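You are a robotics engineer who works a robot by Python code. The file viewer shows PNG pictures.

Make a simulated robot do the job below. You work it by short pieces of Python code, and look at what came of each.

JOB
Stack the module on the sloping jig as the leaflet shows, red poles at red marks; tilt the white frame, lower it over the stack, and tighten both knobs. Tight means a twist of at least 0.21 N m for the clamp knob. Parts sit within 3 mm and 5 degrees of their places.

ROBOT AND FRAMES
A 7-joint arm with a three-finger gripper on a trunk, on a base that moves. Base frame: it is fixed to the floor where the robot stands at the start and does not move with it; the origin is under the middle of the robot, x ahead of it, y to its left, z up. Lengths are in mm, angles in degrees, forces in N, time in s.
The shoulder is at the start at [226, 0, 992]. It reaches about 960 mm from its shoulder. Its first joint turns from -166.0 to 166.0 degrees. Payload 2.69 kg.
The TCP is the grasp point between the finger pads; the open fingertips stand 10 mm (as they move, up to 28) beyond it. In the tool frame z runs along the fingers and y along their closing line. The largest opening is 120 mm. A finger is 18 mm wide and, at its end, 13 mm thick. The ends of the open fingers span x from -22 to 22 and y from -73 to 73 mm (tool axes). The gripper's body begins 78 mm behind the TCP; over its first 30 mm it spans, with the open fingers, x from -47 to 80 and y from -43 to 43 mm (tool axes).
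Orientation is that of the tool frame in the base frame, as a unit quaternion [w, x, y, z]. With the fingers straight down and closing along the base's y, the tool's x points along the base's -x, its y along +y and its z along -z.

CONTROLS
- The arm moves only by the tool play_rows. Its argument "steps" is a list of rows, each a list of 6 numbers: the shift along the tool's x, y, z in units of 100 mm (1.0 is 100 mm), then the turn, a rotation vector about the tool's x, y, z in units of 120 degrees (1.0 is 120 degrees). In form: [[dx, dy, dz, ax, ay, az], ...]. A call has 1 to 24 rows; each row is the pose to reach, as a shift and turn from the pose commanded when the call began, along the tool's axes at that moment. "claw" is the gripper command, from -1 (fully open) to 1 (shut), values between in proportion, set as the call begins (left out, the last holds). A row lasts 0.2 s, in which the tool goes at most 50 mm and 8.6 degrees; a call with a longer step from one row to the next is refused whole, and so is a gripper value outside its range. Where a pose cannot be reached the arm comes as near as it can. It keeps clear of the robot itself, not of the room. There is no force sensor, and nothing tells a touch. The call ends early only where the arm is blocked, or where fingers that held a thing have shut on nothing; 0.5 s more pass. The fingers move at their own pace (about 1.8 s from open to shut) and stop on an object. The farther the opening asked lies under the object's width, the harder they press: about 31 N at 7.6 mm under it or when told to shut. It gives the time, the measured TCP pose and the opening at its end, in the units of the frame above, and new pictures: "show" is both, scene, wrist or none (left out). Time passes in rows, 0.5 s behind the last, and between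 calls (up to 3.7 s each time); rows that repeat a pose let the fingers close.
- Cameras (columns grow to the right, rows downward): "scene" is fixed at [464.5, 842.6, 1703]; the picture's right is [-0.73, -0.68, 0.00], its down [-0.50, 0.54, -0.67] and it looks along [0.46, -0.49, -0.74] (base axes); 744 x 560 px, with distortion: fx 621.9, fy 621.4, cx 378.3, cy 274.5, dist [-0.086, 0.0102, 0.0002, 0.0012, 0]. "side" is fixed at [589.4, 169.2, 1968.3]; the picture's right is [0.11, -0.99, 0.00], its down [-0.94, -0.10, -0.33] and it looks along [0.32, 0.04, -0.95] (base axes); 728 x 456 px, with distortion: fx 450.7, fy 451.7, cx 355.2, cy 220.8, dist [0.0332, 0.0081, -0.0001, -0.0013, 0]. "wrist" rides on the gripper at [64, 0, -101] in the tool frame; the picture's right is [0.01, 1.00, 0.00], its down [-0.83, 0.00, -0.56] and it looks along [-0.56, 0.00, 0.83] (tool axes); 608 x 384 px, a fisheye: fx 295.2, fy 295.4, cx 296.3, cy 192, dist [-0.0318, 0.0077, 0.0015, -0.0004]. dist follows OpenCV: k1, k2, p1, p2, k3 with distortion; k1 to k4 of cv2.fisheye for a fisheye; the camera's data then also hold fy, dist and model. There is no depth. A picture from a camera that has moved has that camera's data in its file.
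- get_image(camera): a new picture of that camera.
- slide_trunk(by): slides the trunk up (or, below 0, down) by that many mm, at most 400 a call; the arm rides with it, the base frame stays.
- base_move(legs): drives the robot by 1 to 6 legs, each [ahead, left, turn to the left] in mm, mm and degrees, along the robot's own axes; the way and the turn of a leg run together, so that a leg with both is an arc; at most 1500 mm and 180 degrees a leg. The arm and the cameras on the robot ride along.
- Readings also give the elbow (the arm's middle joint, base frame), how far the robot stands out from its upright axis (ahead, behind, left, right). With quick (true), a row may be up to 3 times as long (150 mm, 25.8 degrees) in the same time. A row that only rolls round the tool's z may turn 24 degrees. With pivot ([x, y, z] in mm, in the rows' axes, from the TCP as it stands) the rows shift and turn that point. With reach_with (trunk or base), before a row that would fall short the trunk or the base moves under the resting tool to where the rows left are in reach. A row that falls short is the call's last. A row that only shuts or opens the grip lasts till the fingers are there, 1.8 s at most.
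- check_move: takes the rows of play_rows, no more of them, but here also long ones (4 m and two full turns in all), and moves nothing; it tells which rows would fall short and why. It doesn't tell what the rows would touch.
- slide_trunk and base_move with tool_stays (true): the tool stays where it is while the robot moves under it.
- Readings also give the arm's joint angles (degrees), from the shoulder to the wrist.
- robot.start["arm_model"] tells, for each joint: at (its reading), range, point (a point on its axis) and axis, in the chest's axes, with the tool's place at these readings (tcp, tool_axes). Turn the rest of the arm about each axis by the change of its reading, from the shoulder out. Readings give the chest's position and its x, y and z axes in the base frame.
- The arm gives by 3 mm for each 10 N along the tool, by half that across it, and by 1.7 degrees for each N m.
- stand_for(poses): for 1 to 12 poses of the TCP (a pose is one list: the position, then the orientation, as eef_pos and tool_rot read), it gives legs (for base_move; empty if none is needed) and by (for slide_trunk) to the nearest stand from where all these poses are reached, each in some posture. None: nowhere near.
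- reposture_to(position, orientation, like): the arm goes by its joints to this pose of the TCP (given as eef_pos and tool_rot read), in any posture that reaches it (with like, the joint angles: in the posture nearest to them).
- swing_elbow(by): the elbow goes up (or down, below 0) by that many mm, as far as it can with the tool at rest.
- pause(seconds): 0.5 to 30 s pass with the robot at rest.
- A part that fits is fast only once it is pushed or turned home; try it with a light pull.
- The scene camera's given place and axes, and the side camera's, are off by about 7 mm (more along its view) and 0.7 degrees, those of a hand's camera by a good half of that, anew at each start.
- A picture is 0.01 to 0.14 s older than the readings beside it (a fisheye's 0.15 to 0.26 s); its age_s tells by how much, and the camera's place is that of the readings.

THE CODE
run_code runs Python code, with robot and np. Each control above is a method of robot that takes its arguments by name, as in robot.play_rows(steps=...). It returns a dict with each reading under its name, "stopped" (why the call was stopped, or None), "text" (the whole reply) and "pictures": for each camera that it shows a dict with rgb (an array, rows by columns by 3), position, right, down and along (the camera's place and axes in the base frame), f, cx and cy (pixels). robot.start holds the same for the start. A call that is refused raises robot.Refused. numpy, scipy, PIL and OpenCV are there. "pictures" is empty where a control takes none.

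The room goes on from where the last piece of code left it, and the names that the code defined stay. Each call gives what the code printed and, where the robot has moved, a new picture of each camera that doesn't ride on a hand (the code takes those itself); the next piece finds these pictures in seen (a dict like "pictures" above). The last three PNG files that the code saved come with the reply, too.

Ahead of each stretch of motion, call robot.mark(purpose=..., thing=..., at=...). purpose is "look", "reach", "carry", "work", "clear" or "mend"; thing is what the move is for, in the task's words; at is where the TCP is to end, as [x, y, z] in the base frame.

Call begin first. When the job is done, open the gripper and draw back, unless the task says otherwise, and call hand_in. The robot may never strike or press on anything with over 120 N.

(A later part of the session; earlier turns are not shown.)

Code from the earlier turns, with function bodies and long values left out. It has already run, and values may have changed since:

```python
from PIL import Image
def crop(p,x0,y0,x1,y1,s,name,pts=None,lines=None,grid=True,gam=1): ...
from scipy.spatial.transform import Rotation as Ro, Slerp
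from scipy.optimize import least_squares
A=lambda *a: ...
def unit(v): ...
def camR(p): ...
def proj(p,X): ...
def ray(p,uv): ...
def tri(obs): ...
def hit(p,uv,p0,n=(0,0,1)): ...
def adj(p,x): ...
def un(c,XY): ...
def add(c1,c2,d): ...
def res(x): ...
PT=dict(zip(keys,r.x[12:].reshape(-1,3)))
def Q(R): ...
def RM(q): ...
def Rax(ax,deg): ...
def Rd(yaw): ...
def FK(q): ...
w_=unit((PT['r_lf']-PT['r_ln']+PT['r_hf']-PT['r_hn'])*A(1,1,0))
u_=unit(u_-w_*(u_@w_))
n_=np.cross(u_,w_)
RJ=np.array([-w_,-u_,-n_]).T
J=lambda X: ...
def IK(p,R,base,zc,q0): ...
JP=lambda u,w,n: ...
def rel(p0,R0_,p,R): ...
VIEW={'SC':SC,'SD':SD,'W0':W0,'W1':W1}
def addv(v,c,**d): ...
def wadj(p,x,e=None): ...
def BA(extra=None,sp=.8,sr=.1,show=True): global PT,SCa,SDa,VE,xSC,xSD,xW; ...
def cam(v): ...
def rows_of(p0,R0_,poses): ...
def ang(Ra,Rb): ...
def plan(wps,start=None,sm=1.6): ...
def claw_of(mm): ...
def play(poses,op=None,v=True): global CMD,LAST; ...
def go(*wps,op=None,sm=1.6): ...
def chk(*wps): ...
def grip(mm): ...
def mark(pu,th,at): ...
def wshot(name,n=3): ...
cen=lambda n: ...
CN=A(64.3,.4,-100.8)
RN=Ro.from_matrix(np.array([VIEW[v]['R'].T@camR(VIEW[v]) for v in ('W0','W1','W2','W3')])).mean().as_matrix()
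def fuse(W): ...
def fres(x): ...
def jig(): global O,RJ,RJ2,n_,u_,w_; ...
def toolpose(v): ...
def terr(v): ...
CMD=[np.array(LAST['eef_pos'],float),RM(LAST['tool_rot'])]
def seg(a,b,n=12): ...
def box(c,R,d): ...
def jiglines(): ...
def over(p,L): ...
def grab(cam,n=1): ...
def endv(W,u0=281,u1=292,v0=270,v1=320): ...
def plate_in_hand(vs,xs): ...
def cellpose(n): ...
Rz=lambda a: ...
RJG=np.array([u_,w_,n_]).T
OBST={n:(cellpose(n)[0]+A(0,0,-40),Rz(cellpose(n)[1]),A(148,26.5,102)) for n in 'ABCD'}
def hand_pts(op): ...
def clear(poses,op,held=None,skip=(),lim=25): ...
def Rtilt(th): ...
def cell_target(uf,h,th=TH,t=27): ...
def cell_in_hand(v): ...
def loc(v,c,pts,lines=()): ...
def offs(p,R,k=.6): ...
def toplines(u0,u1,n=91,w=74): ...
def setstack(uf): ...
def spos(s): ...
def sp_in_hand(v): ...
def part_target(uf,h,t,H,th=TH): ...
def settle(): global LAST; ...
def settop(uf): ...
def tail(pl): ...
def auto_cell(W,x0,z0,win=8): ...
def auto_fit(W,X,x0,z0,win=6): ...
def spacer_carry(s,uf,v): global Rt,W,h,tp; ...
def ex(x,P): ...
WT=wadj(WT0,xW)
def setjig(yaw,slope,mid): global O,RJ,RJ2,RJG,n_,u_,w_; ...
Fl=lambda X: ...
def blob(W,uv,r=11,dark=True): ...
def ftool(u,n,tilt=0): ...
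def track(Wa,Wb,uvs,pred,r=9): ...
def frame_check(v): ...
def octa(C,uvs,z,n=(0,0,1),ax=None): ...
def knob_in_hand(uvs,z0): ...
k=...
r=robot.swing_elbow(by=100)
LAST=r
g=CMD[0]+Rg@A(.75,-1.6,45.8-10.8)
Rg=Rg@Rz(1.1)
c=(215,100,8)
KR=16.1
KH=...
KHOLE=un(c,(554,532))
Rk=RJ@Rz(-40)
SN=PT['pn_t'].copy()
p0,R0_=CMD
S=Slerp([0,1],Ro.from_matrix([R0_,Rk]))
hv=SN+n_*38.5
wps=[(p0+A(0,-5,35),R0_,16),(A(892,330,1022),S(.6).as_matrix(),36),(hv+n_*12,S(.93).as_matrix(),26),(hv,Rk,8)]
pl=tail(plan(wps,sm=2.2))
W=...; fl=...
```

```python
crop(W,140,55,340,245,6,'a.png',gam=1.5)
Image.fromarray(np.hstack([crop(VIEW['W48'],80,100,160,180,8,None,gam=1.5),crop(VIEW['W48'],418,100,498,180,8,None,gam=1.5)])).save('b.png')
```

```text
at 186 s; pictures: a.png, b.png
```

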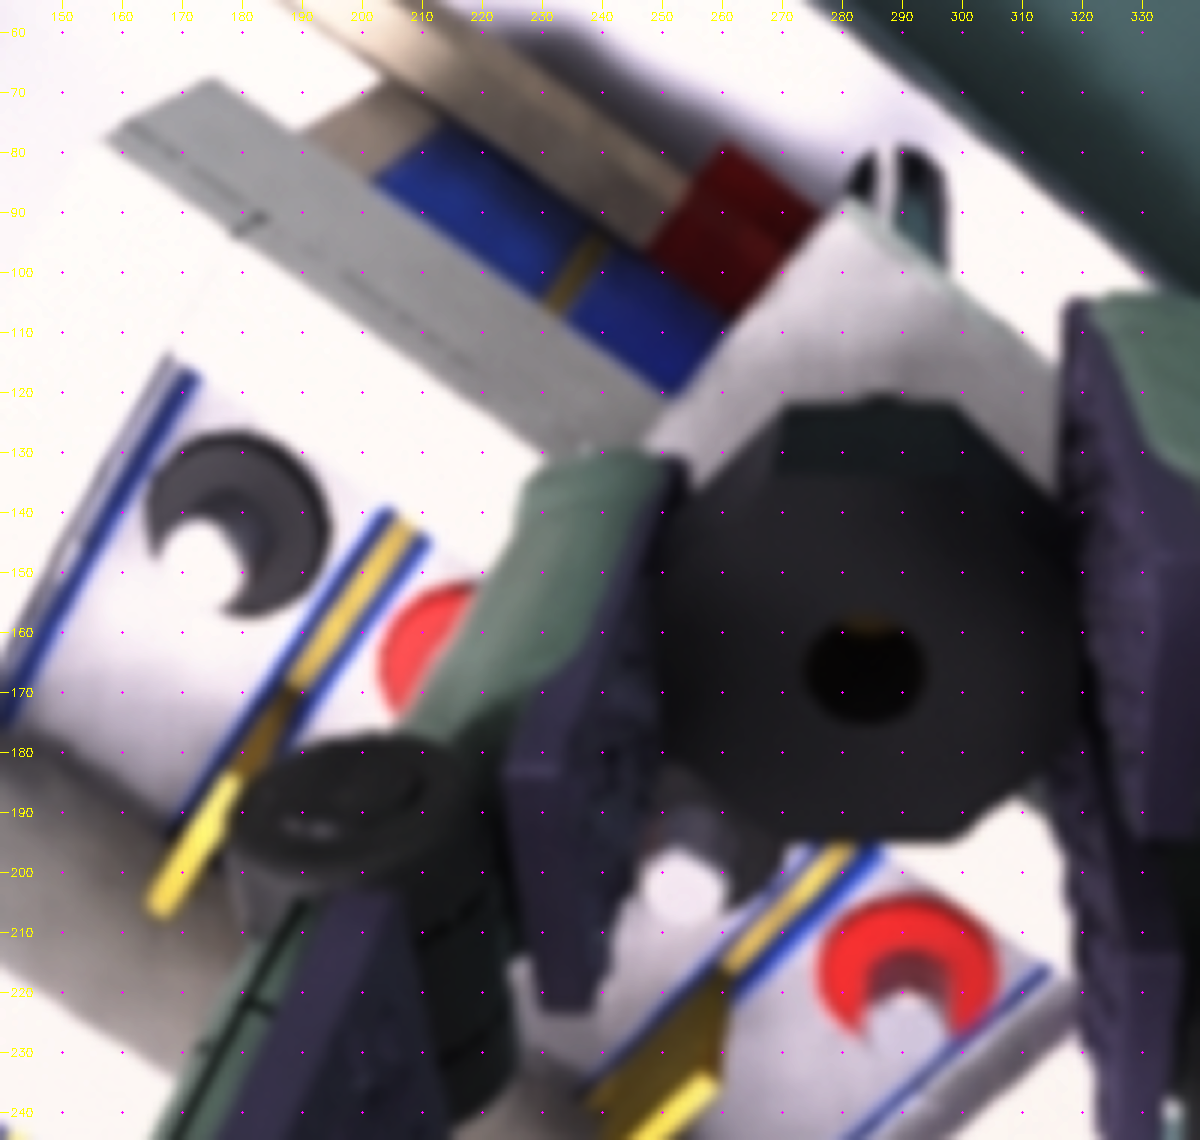

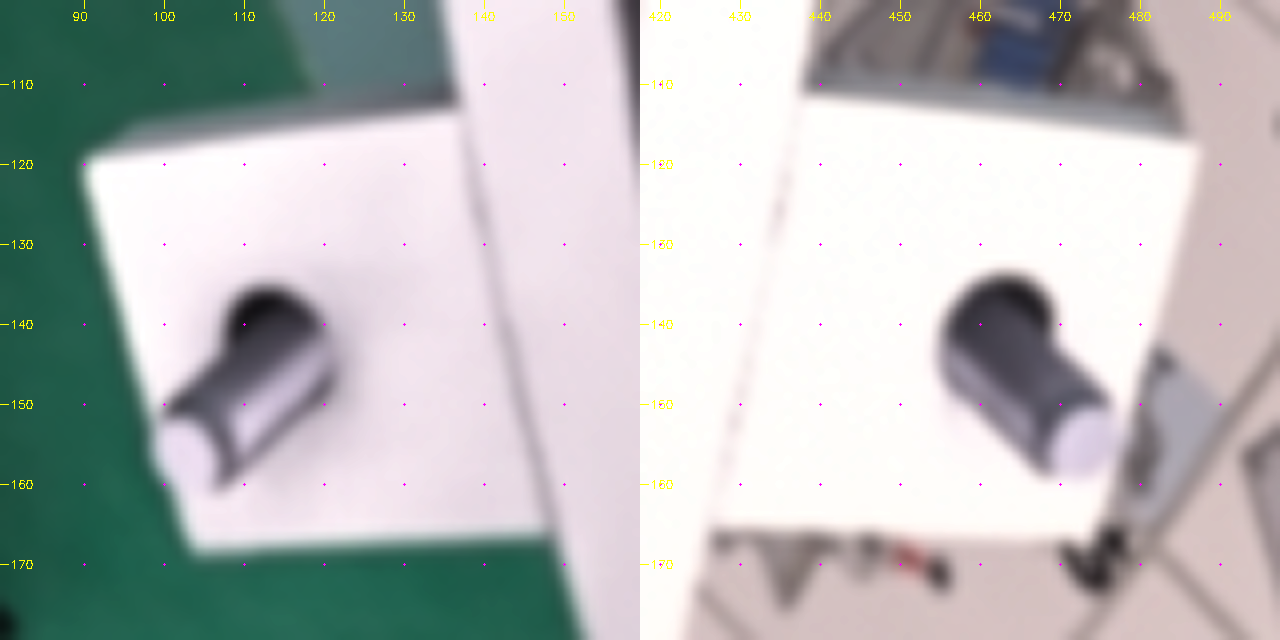

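```python
C48=cam('W48'); cl=(80,100,8);cr=(418-80,100,8)
E={k:J(hit(C48,un(cc_,a),JP(0,0,97),n_)) for k,cc_,a in [('no_d',cl,(81,159)),('no_u',cl,(193,556)),('ni_d',cl,(459,109)),('ni_u',cl,(553,537)),('fo_d',cr,(1202,144)),('fo_u',cr,(1093,543)),('fi_d',cr,(804,92)),('fi_u',cr,(711,528))]}; print(E)
print('tips',J(hit(C48,un(cl,(186,455)),JP(0,0,112.5),n_)),J(hit(C48,un(cr,(1084,443)),JP(0,0,112.5),n_)))
c=(140,55,6); fu=np.mean([E[k][0] for k in E]); print(fu,np.mean([E[k][1] for k in E]))
tr=lambda a:(un((0,0,2.5),a)-A(140,55)+.5)*6-.5
p,R=loc('W52',c,[(tuple(E['no_u']),(843,205)),((fu+79.3+.2,-82.3,97),(103,141)),((fu+61+.2,-68,97),(168,350)),((116,-52.8,93),(240,524)),((25.7,-53.9,93),(908,974)),((56,-53.3,101),(683,889)),((25.7,-53.9,101),(905,1025)),((fu-79.3,82.3,97),tr((579,799))),('K2',tr((216,193))),((71.5,-102.9,0),(896,190))])
kb=lambda p,R:J(p+R@A(-.55,.4,31.3))
print('knob bottom',kb(p,R),'tilt',np.degrees(Ro.from_matrix(RJG.T@R@Rk.T@RJG).as_rotvec()),'hole',un(c,(865,670))-KHOLE)
```

```text
{'no_d': array([  53.38, -119.08,   97.  ]), 'no_u': array([  87.99, -119.02,   97.  ]), 'ni_d': array([ 53.52, -82.77,  97.  ]), 'ni_u': array([ 87.58, -82.93,  97.  ]), 'fo_d': array([ 52.99, 118.08,  97.  ]), 'fo_u': array([ 86.97, 117.97,  97.  ]), 'fi_d': array([52.98, 82.1 , 97.  ]), 'fi_u': array([86.98, 81.94, 97.  ])}
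tips [  71.53 -103.23  112.5 ] [ 70.96 102.05 112.5 ]
70.29856838970801 -0.4633819368268419
res [-0.1, -0.1, -1.3, -1.2, 0.4, 0.2, -0.6, 1.4, 0.4, 0.9, 0.4, -0.9, 0.7, -0.1, -0.4, -1.7, 0.3, -0.1, -0.3, 2.1]
W52 tool-cmd [-0.6   1.03  0.89] [-0.03 -0.08  0.04]
tool in jig [  70.99 -103.54  152.09]
knob bottom [  70.34 -103.32  120.79] tilt [ 0.09 -0.02  0.01] hole [-0.06  0.19]
at 186 s; pictures: none, as the robot has not moved
```

```python
REF=[(tuple(E['no_u']),(843,205)),((fu+79.5,-82.3,97),(103,141)),((fu+61.2,-68,97),(168,350)),((116,-52.8,93),(240,524)),((25.7,-53.9,93),(908,974)),((56,-53.3,101),(683,889)),((fu-79.3,82.3,97),tr((579,799))),(tuple(J(PT['K2'])),tr((216,193))),((101.3,-66,91),(403,522)),((87,-87,8),(720,235))]
REFX=[hit(cam('W52'),un(c,a),JP(*k),n_) for k,a in REF]; REFU=[un(c,a) for k,a in REF]
def hole_uv(W,uv0):
    return track(VIEW['W52'],W,[KHOLE],[uv0],r=13)[0]
def kcheck(v,ref='W52'):
    W=wshot(v,5); fuse(W); uv=track(VIEW[ref],W,REFU,proj(cam(v),REFX),r=10)
    p,R=loc(v,(0,0,1),[(tuple(J(X)),a) for X,a in zip(REFX,uv)]); print('knob bottom',kb(p,R),'hole shift',hole_uv(W,KHOLE)-KHOLE); return p,R
p0=CMD[0]; d=u_*1.1+w_*.2
go((p0+d-n_*6,Rk,3),(p0+d-n_*11,Rk,2),sm=1.2)
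p,R=kcheck('W53'); crop(VIEW['W53'],200,70,370,240,5,'a.png',gam=.7)
```

```text
t 187.2 rows 6 cmd [ 870.96  244.69 1004.63] err [-0.16  0.31 -0.23] rot [-0.15 -0.42  0.13] open 29.0 q [  51.  116.  -51.  136.  -52.  115. -150.] chest 993.6
W53 cam in cmd [  63.64    2.03 -100.22] in read [  63.27    0.94 -100.63]
res [-0.0, 0.9, -0.1, 0.2, -0.3, 0.1, 0.1, -0.5, 0.6, -0.3, 0.3, 0.3, -1.2, 0.7, 0.3, 0.0, 0.3, -0.4, -0.6, -1.5]
W53 tool-cmd [-0.05  1.31  0.66] [ 0.01 -0.37 -0.05]
tool in jig [  71.71 -102.81  140.99]
knob bottom [  71.03 -102.47  109.69] hole shift [ 0.  -0.2]
at 187 s; pictures: scene, side, a.png
```

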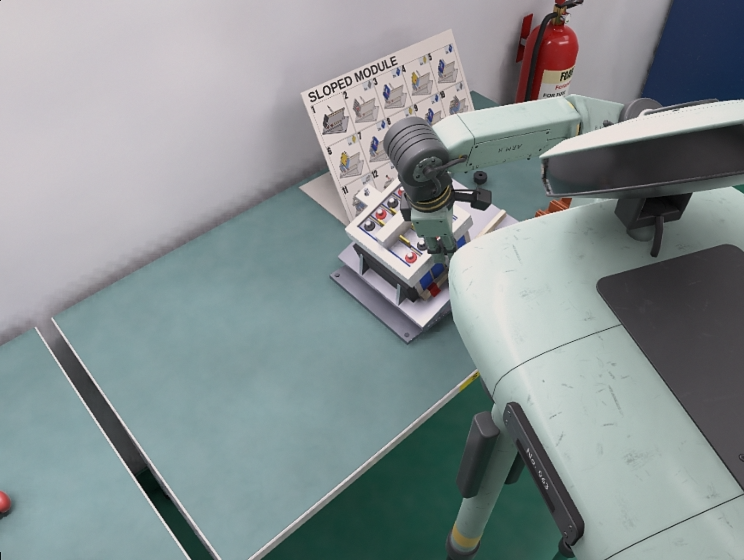

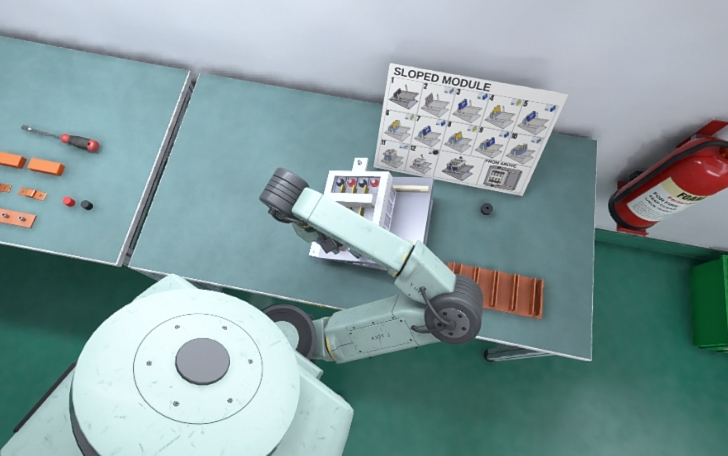

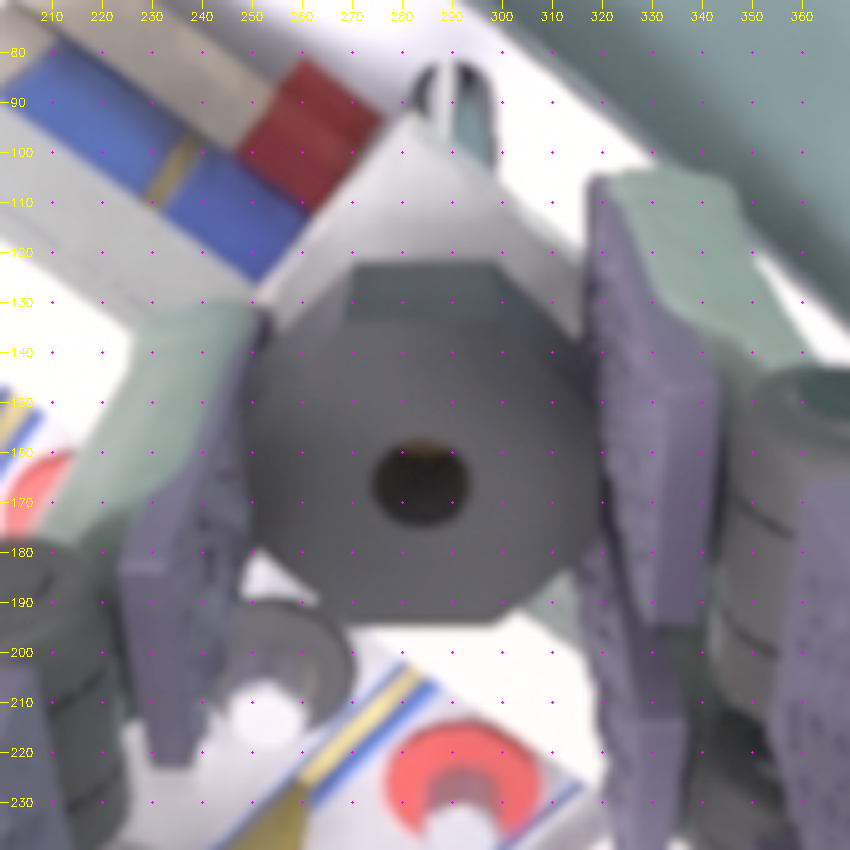

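```python
go((CMD[0]+u_*.3-w_*.3-n_*4,Rk,2),sm=1)
p,R=kcheck('W54'); print('cmd n',J(CMD[0]))
```

```text
t 188.2 rows 4 cmd [ 870.53  243.   1001.01] err [1.07 0.3  0.49] rot [ 0.02 -0.26 -0.01] open 29.0 q [  52.  115.  -51.  136.  -52.  115. -150.] chest 993.6
W54 cam in cmd [  64.26    1.73 -102.04] in read [  64.81    1.93 -101.68]
res [-0.3, 1.5, 0.1, 0.2, -0.5, -0.0, 0.2, -0.7, 0.7, -0.6, 0.7, 0.9, -5.2, 3.1, 0.1, 0.1, 0.5, -0.6, -1.2, -1.6]
W54 tool-cmd [-0.41  1.62  1.18] [ 0.08 -0.46 -0.02]
tool in jig [  71.92 -103.49  137.58]
knob bottom [  71.2  -103.1   106.28] hole shift [ 0.  -0.2]
cmd n [  72.98 -102.96  135.91]
at 188 s; pictures: scene, side
```

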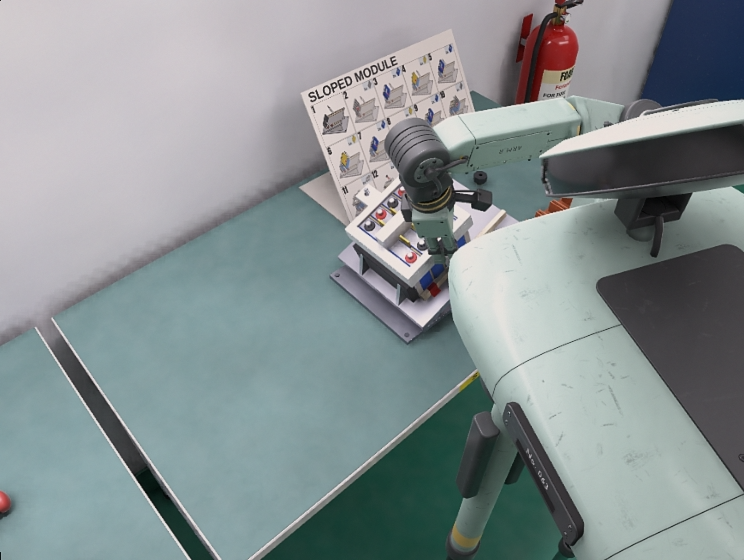

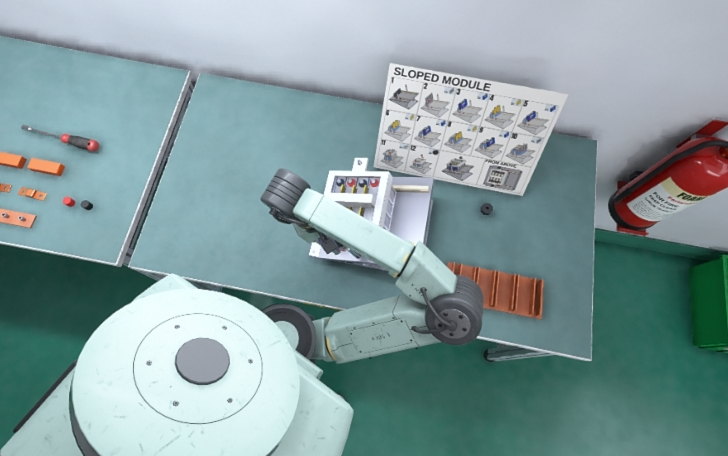

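```python
keep=[0,1,2,3,4,5,7,8,9]; REFX=[REFX[i] for i in keep]; REFU=[REFU[i] for i in keep]
go((CMD[0]-n_*4,Rk,2),sm=1)
p,R=kcheck('W55'); print('cmd n',J(CMD[0]))
```

```text
t 188.9 rows 3 cmd [870.42 241.57 997.28] err [1.18 0.93 1.32] rot [ 0.16 -0.33  0.  ] open 29.0 q [  52.  115.  -51.  137.  -53.  114. -150.] chest 993.7
W55 cam in cmd [  62.91    2.42 -102.83] in read [  63.45    2.55 -101.62]
res [-0.1, 2.3, -0.1, -0.0, -0.5, -0.4, 0.1, -0.5, 0.4, 0.1, 0.3, 1.4, 0.1, 0.2, 0.4, -0.4, -1.4, -0.8]
W55 tool-cmd [0.02 1.93 2.43] [ 0.   -0.2   0.05]
tool in jig [  72.06 -103.09  134.87]
knob bottom [  71.39 -102.82  103.57] hole shift [ 0.2 -0.4]
cmd n [  72.98 -102.96  131.91]
at 189 s; pictures: scene, side
```

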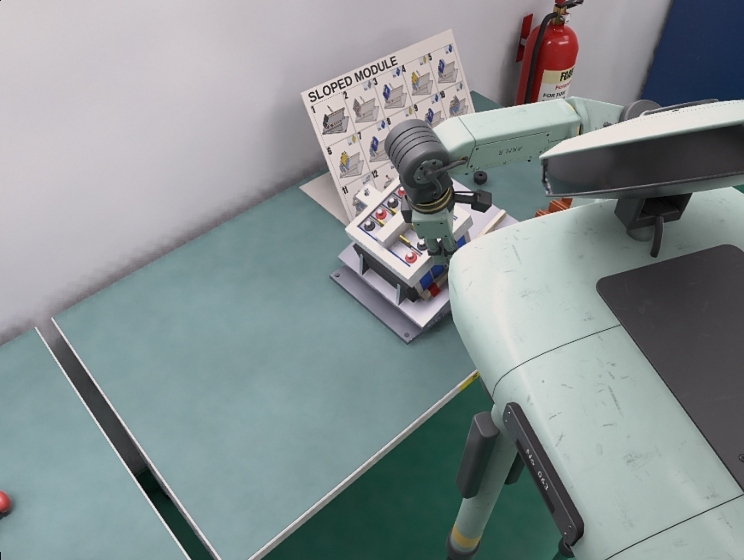

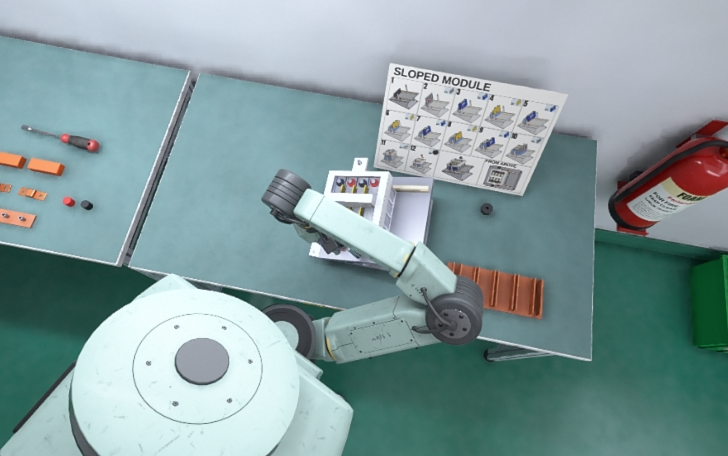

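```python
settle(); p,R=kcheck('W56')
Image.fromarray(np.hstack([crop(VIEW[v],225,70,345,240,5,None,gam=.7) for v in('W54','W56')])).save('a.png')
```

```text
read-cmd [1.18 0.83 1.32]
W56 cam in cmd [  62.83    2.36 -102.83] in read [  63.31    2.57 -101.65]
res [0.0, 2.3, -0.1, 0.1, -0.5, -0.3, 0.2, -0.6, 0.3, -0.0, 0.2, 1.4, 0.3, 0.2, 0.3, -0.4, -1.6, -0.9]
W56 tool-cmd [0.12 1.86 1.42] [ 0.1  -0.09  0.03]
tool in jig [  71.75 -102.98  133.9 ]
knob bottom [  71.04 -102.77  102.6 ] hole shift [ 0.  -0.4]
at 189 s; pictures: scene, side, a.png
```

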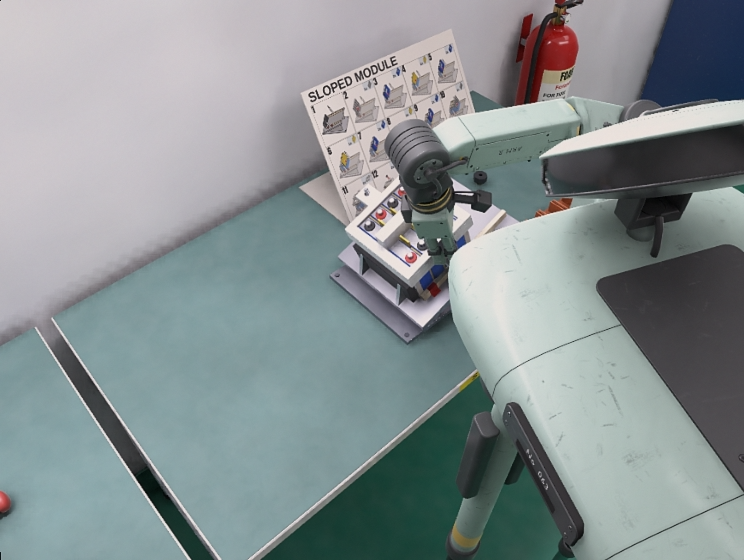

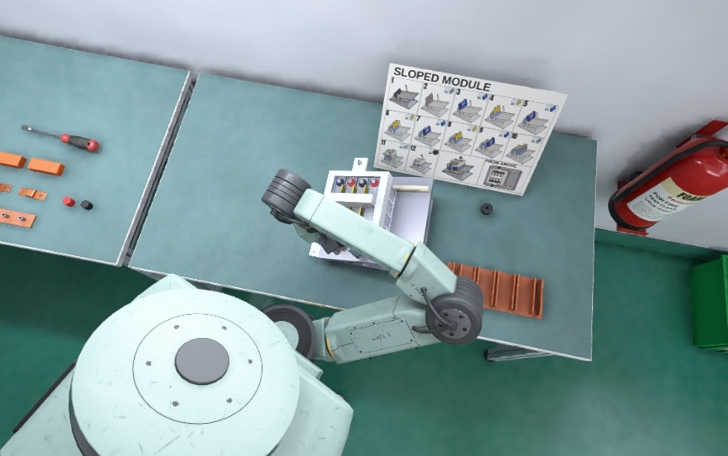

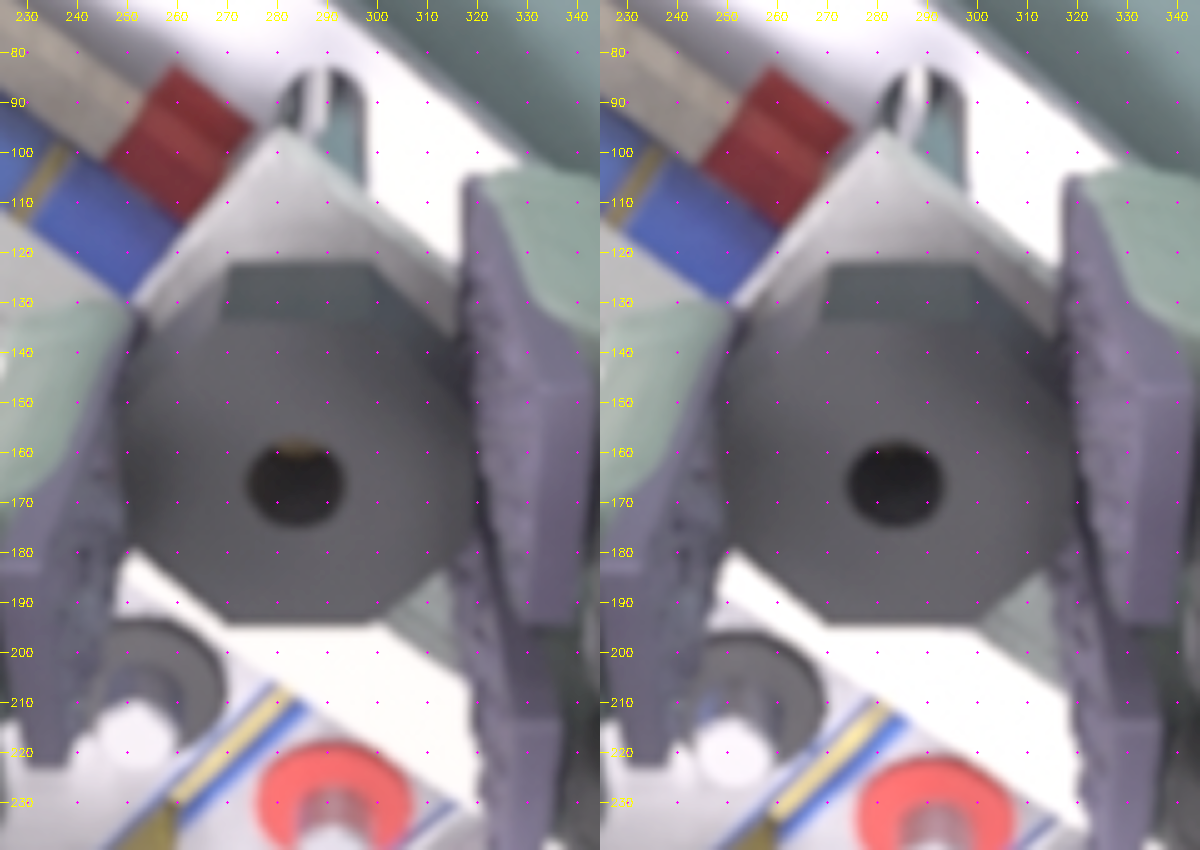

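```python
go((CMD[0]-n_*3.5,Rk,2),sm=1); settle()
p,R=kcheck('W57'); print('cmd n',J(CMD[0]))
Image.fromarray(np.hstack([crop(VIEW[v],225,70,345,240,5,None,gam=.7) for v in('W56','W57')])).save('a.png')
```

```text
t 190.2 rows 3 cmd [870.32 240.31 994.01] err [1.28 2.19 4.59] rot [ 0.16 -0.33  0.  ] open 29.0 q [  52.  115.  -52.  137.  -53.  114. -150.] chest 994.0
read-cmd [1.28 2.19 4.59]
W57 cam in cmd [  62.85    2.49 -106.36] in read [  63.39    2.62 -101.65]
res [-0.2, 2.4, 0.1, 0.1, -0.6, -0.3, 0.1, -0.6, 0.3, -0.1, 0.4, 1.5, 0.3, 0.2, 0.3, -0.5, -1.5, -0.9]
W57 tool-cmd [0.3  3.1  4.53] [ 0.05 -0.12  0.03]
tool in jig [  71.71 -102.9   133.76]
knob bottom [  71.02 -102.67  102.46] hole shift [ 0.  -0.4]
cmd n [  72.98 -102.96  128.41]
at 191 s; pictures: scene, side, a.png
```

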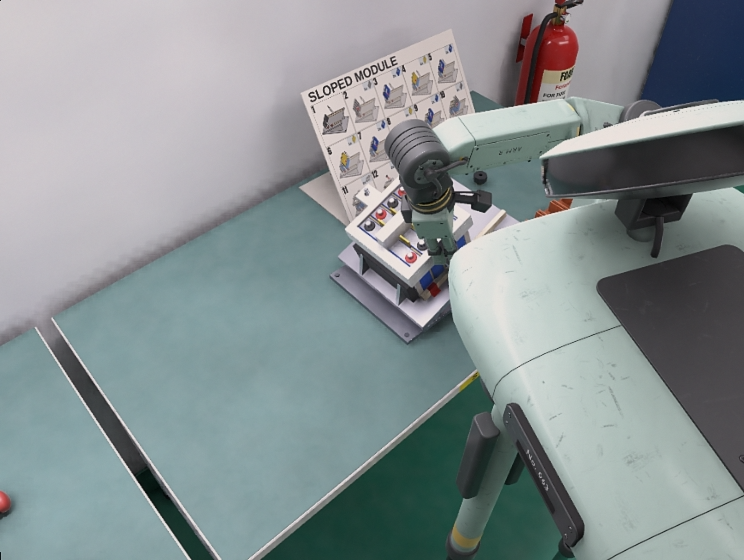

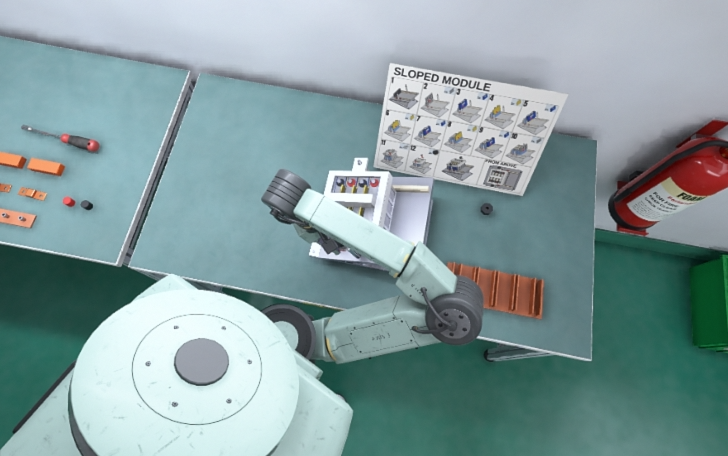

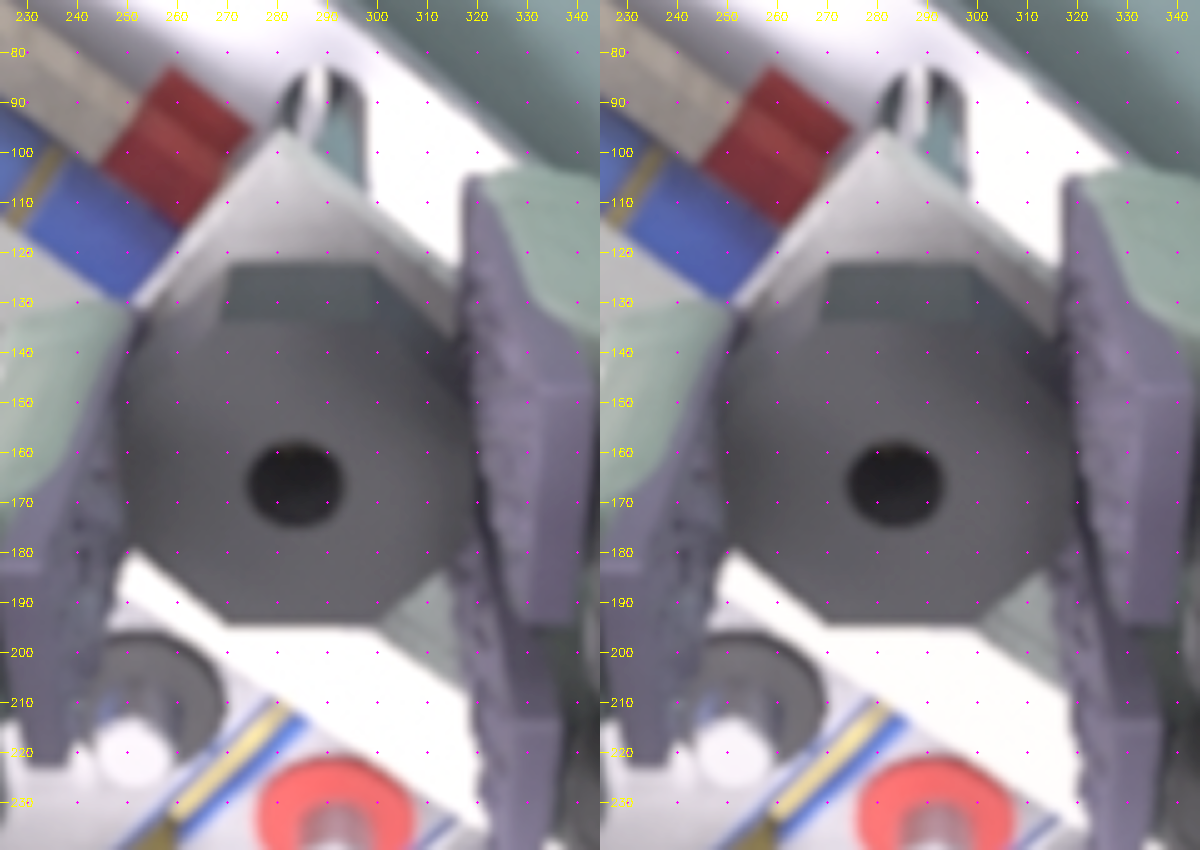

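```python
def stat(tag=''):
    p=np.array(LAST['eef_pos']);R=RM(LAST['tool_rot']); W=grab('wrist',1); R2=camR(W)@RN.T; p2=W['position']-R2@CN
    e=lambda R:np.degrees(Ro.from_matrix(CMD[1].T@R).as_rotvec())[2]
    print(tag,'turn %.0f'%TURN,'cmd',J(CMD[0]),'read',J(p),'cam',J(p2),'roll err %.2f %.2f'%(e(R),e(R2)),'q7',LAST['joint angles'][6],'open',LAST['opening'])
def turn(deg,dn=0,step=20,op=None,d=None):
    global TURN
    p0,R0_=CMD; pl=plan([(p0+n_*dn+(0 if d is None else d),R0_@Rz(deg/3),50,step)],sm=.01)
    n=max(1,int(np.ceil(abs(deg)/step))); fr=np.arange(1,n+1)/n
    play([(p0+(n_*dn+(0 if d is None else d))*f,R0_@Rz(deg*f)) for f in fr],op,v=False); TURN+=deg; stat()
TURN=0; stat()
mark('work','first knob',CMD[0])
turn(120)
W=wshot('W58',5); W['cmd']=[W['tcp'],W['R']]; fuse(W)
crop(W,0,0,608,340,2.5,'a.png',gam=1,lines=over(cam('W58'),fl(97)))
```

```text
turn 0 cmd [  72.98 -102.96  128.41] read [  72.51 -101.86  133.51] cam [  70.26 -102.56  134.36] roll err 0.11 0.11 q7 -149.8 open 29.0
 turn 120 cmd [  72.98 -102.96  128.41] read [  73.73 -102.57  133.47] cam [  72.15 -104.56  134.51] roll err 0.05 -0.06 q7 -35.7 open 29.0
W58 cam in cmd [  65.75   -1.23 -106.67] in read [  66.42   -1.79 -101.7 ]
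at 192 s; pictures: scene, side, a.png
```

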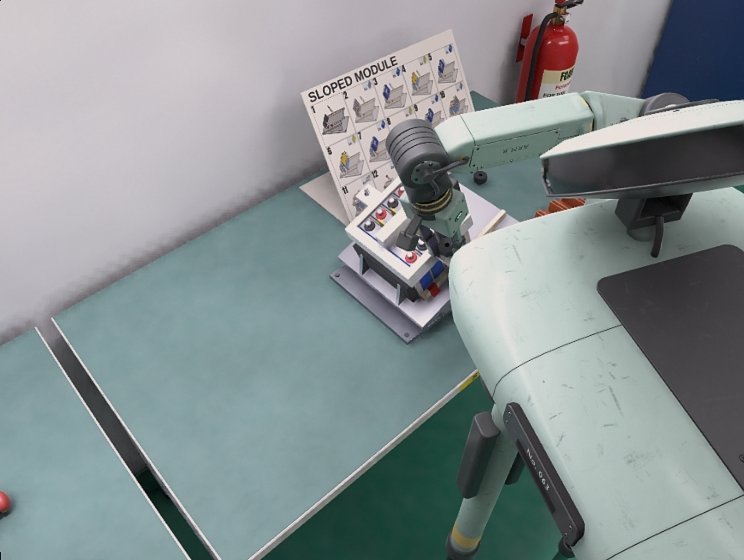

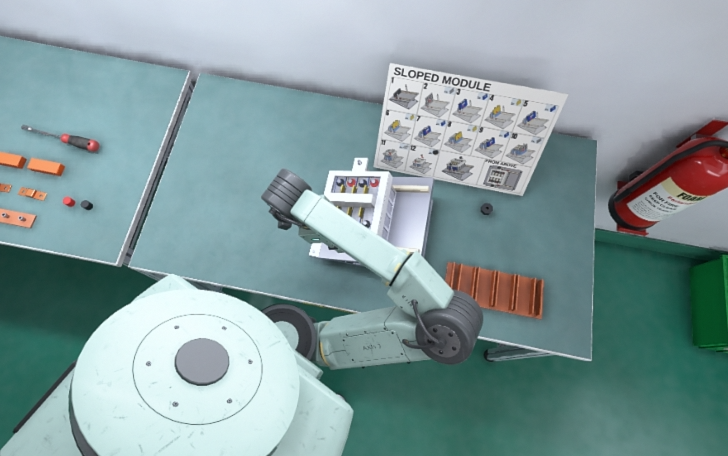

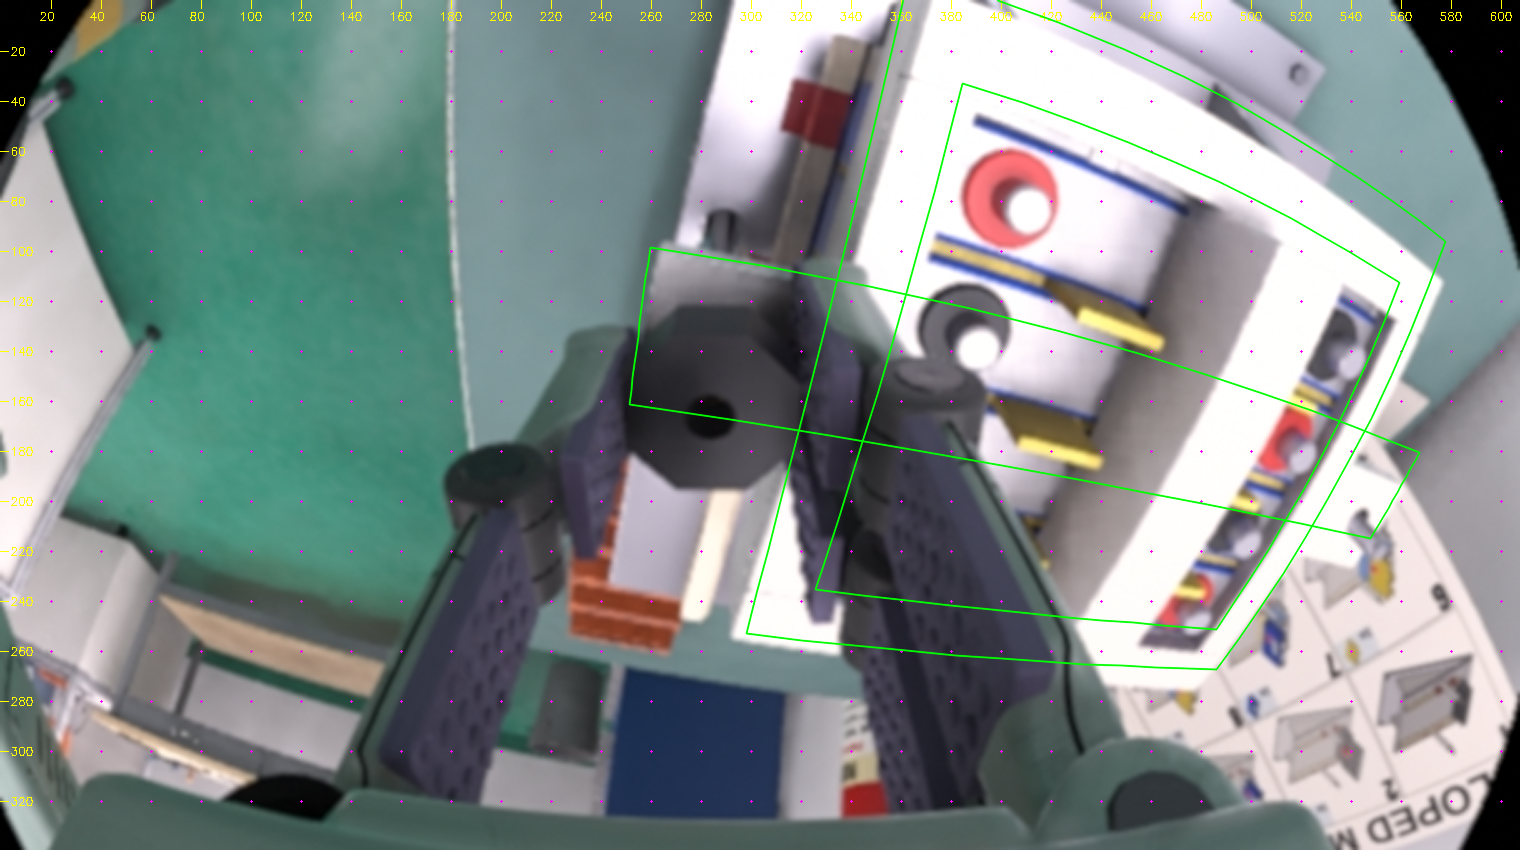

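```python
chk(*[(CMD[0],CMD[1]@Rz(65*i)) for i in(1,2,3)])
turn(195,step=22); print(LAST['text'])
settle(); stat()
W=wshot('W59',5); W['cmd']=[W['tcp'],W['R']]; fuse(W); print(hole_uv(W,KHOLE)-KHOLE)
crop(W,0,0,608,340,2.5,'a.png',gam=1,lines=over(cam('W59'),fl(97)))
```

```text
every row is in reach
 turn 315 cmd [  72.98 -102.96  128.41] read [  70.68 -103.64  131.75] cam [  71.21 -103.15  132.61] roll err -0.00 -0.07 q7 157.4 open 29.0
t: 194.8
eef_pos: [869.9, 243.7, 996.3]
tool_rot: [-0.128, -0.636, 0.75, -0.129]
opening: 29.0
joint angles: [59.9, 124.0, -52.3, 136.8, -50.6, 105.2, 157.4]
elbow: [669.5, 27.4, 1210.0]
joints allow a turn about the tool's z of: [10.0, -330.0]
trunk travel left (down, up): [-570.0, 43.0]
robot x, y, heading: [436.0, 419.2, -28.3]
stands out: [503.0, 306.0, 306.0, 306.0]
chest position: [545.8, 363.2, 994.3]
chest axes: [[0.8817, -0.4717, 0.0006], [0.4717, 0.8817, -0.0005], [-0.0003, 0.0007, 1.0]]
read-cmd [-0.42  3.39  2.29]
 turn 315 cmd [  72.98 -102.96  128.41] read [  70.68 -103.64  131.75] cam [  71.18 -103.17  132.64] roll err 0.01 -0.03 q7 157.5 open 29.0
W59 cam in cmd [  62.95    0.66 -104.76] in read [  64.75   -0.28 -101.69]
[ 0.2 -0.2]
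at 195 s; pictures: scene, side, a.png
```

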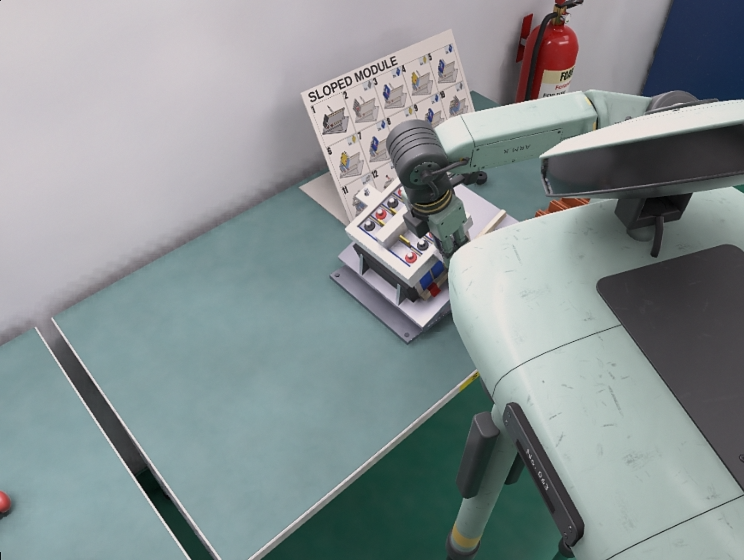

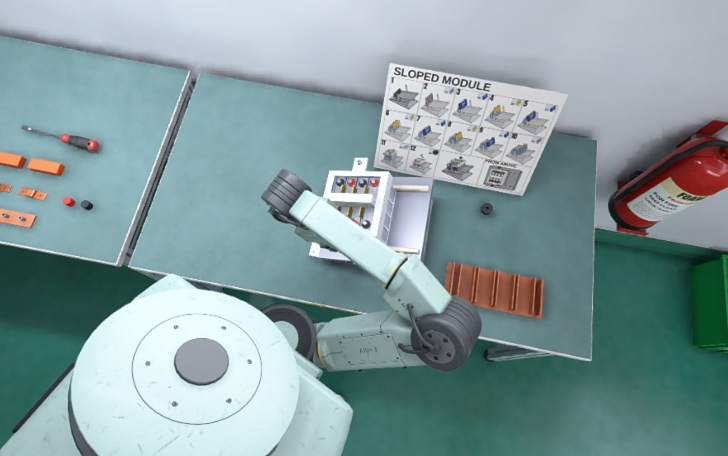

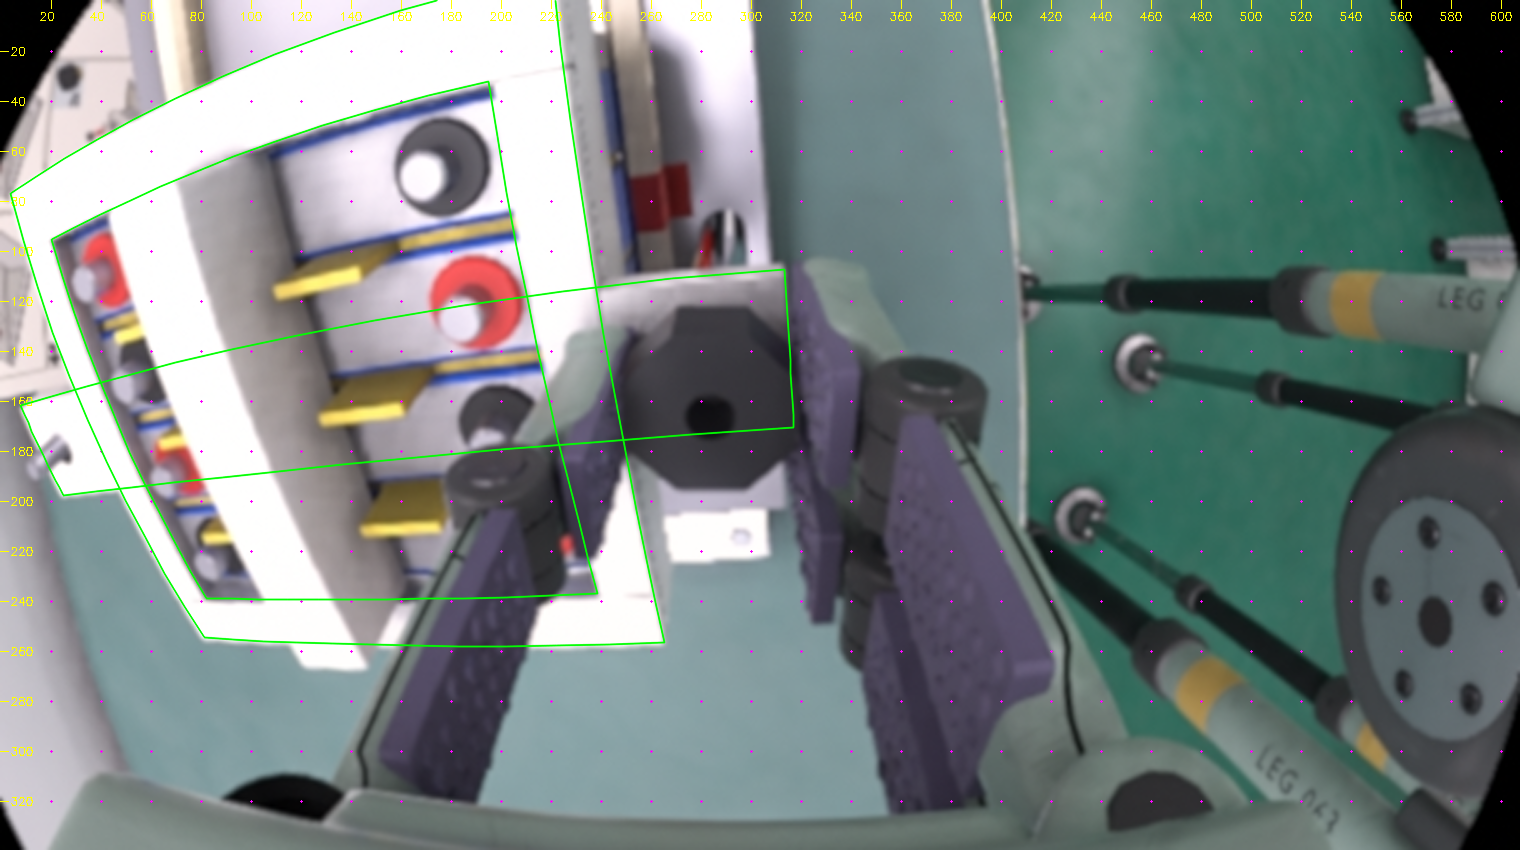

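```python
grip(40)
try: turn(-315,dn=2,step=23,d=-u_*.5)
except robot.Refused as e: print('refused',e)
settle(); p,R=kcheck('W60')
uv=hole_uv(VIEW['W60'],KHOLE); print('knob hole in tool',hit(WT,uv,11))
Image.fromarray(np.hstack([crop(VIEW[v],225,70,345,240,5,None,gam=.7) for v in('W57','W60')])).save('a.png')
```

```text
t 195.8 rows 1 cmd [870.32 240.31 994.01] err [-1.02  0.19  0.69] rot [ 0.23 -0.07  0.01] open 40.6 q [ 60. 124. -52. 137. -51. 105. 157.] chest 992.7
 turn 0 cmd [  72.48 -102.96  130.41] read [  72.25 -103.2   130.61] cam [  70.91 -104.43  130.67] roll err 0.02 0.14 q7 -148.8 open 40.6
read-cmd [-0.31  0.31  0.2 ]
W60 cam in cmd [  62.54    2.49 -101.2 ] in read [  62.61    2.05 -100.79]
res [-0.3, 3.0, 0.1, 0.0, -0.9, -0.3, 0.3, -0.5, 0.3, 0.0, 0.1, 1.9, 0.3, 0.3, 0.9, -0.9, -1.7, -1.1]
W60 tool-cmd [-0.86  0.12 -0.44] [-0.07  0.22 -0.06]
tool in jig [  72.28 -103.83  130.02]
knob bottom [  71.67 -103.79   98.72] hole shift [-0.4  4.6]
knob hole in tool [-2.81  0.2  11.  ]
at 200 s; pictures: scene, side, a.png
```

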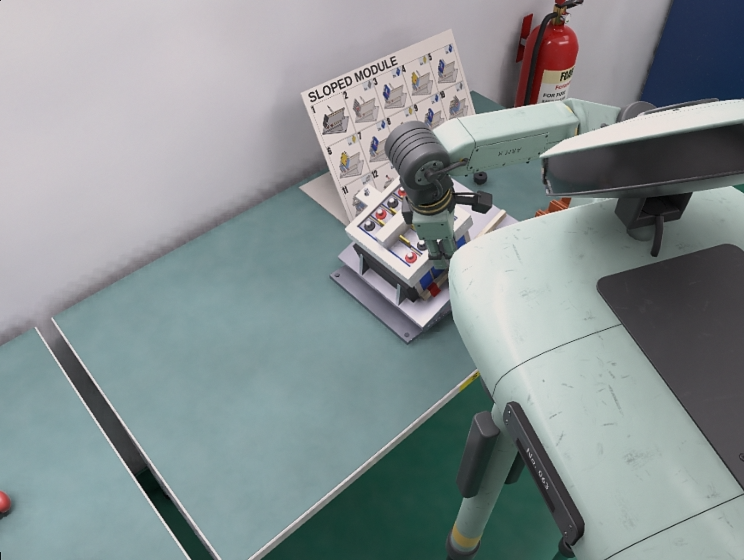

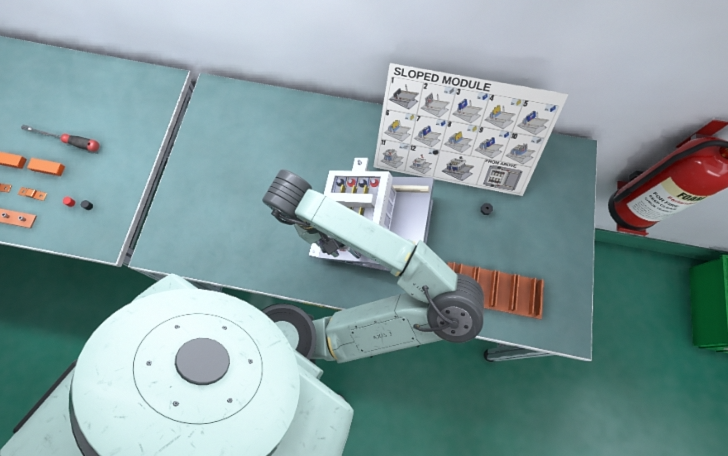

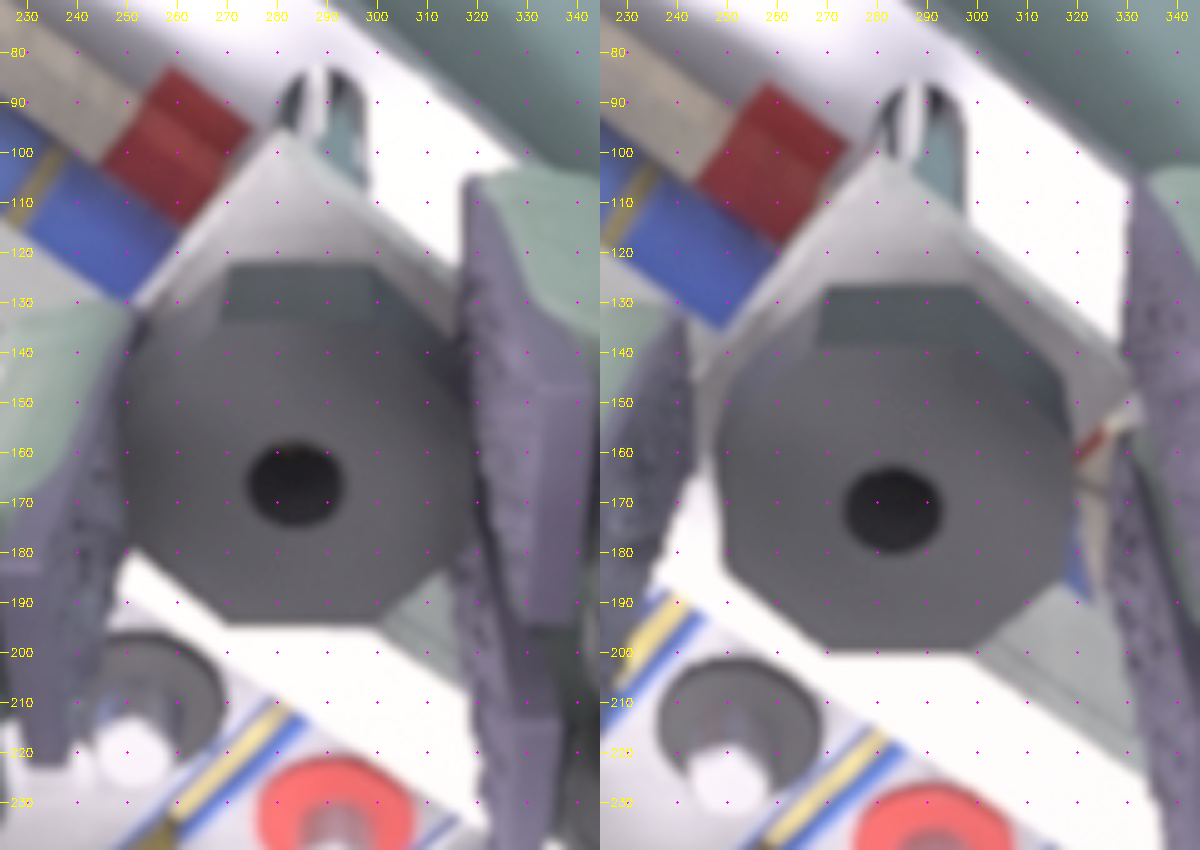

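```python
def knob_n(v,uv,ax):
    C=cam(v); r=least_squares(lambda n:proj(C,JP(ax[0],ax[1],n[0]))[0]-uv,[120.]); p,R=toolpose(v); print(v,'knob top n',r.x,r.fun,'in tool',R.T@(JP(ax[0],ax[1],r.x[0])-p)); return r.x[0]
p57,R57=toolpose('W57'); ax=J(p57+R57@hit(WT,hole_uv(VIEW['W57'],KHOLE),11)); print(ax)
for v in ('W57','W60'): knob_n(v,hole_uv(VIEW[v],KHOLE),ax)
```

```text
[  71.16 -102.87  122.76]
W57 knob top n [122.76] [-0.  0.] in tool [-0.35  0.41 11.  ]
W60 knob top n [121.35] [-0.18 -0.01] in tool [-1.49  0.22  8.66]
at 200 s; pictures: none, as the robot has not moved
```

```python
play([(CMD[0]+CMD[1]@A(-1.1,-.3,-1.2),CMD[1])],v=False)
grip(0); stat()
turn(315,dn=-1.5,step=22)
W=wshot('W61',3); print('hole shift',hole_uv(W,KHOLE)-KHOLE)
crop(W,225,90,345,220,5,'a.png',gam=.7)
```

```text
t 201.0 rows 1 cmd [871.51 242.29 996.64] err [ 0.39 -0.49 -0.44] rot [-0.08  0.01 -0.32] open 29.3 q [  51.  114.  -52.  137.  -53.  115. -149.] chest 992.7
 turn 0 cmd [  72.   -101.93  131.61] read [  72.27 -101.5   131.03] cam [  71.25 -102.25  132.02] roll err 0.29 0.12 q7 -148.7 open 29.3
 turn 315 cmd [  72.   -101.93  130.11] read [  71.75 -103.85  131.12] cam [  69.24 -104.78  130.71] roll err 0.26 0.20 q7 157.7 open 29.3
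W61 cam in cmd [  62.19    3.57 -101.14] in read [  62.17    1.35 -100.2 ]
hole shift [0.2 0. ]
at 204 s; pictures: scene, side, a.png
```

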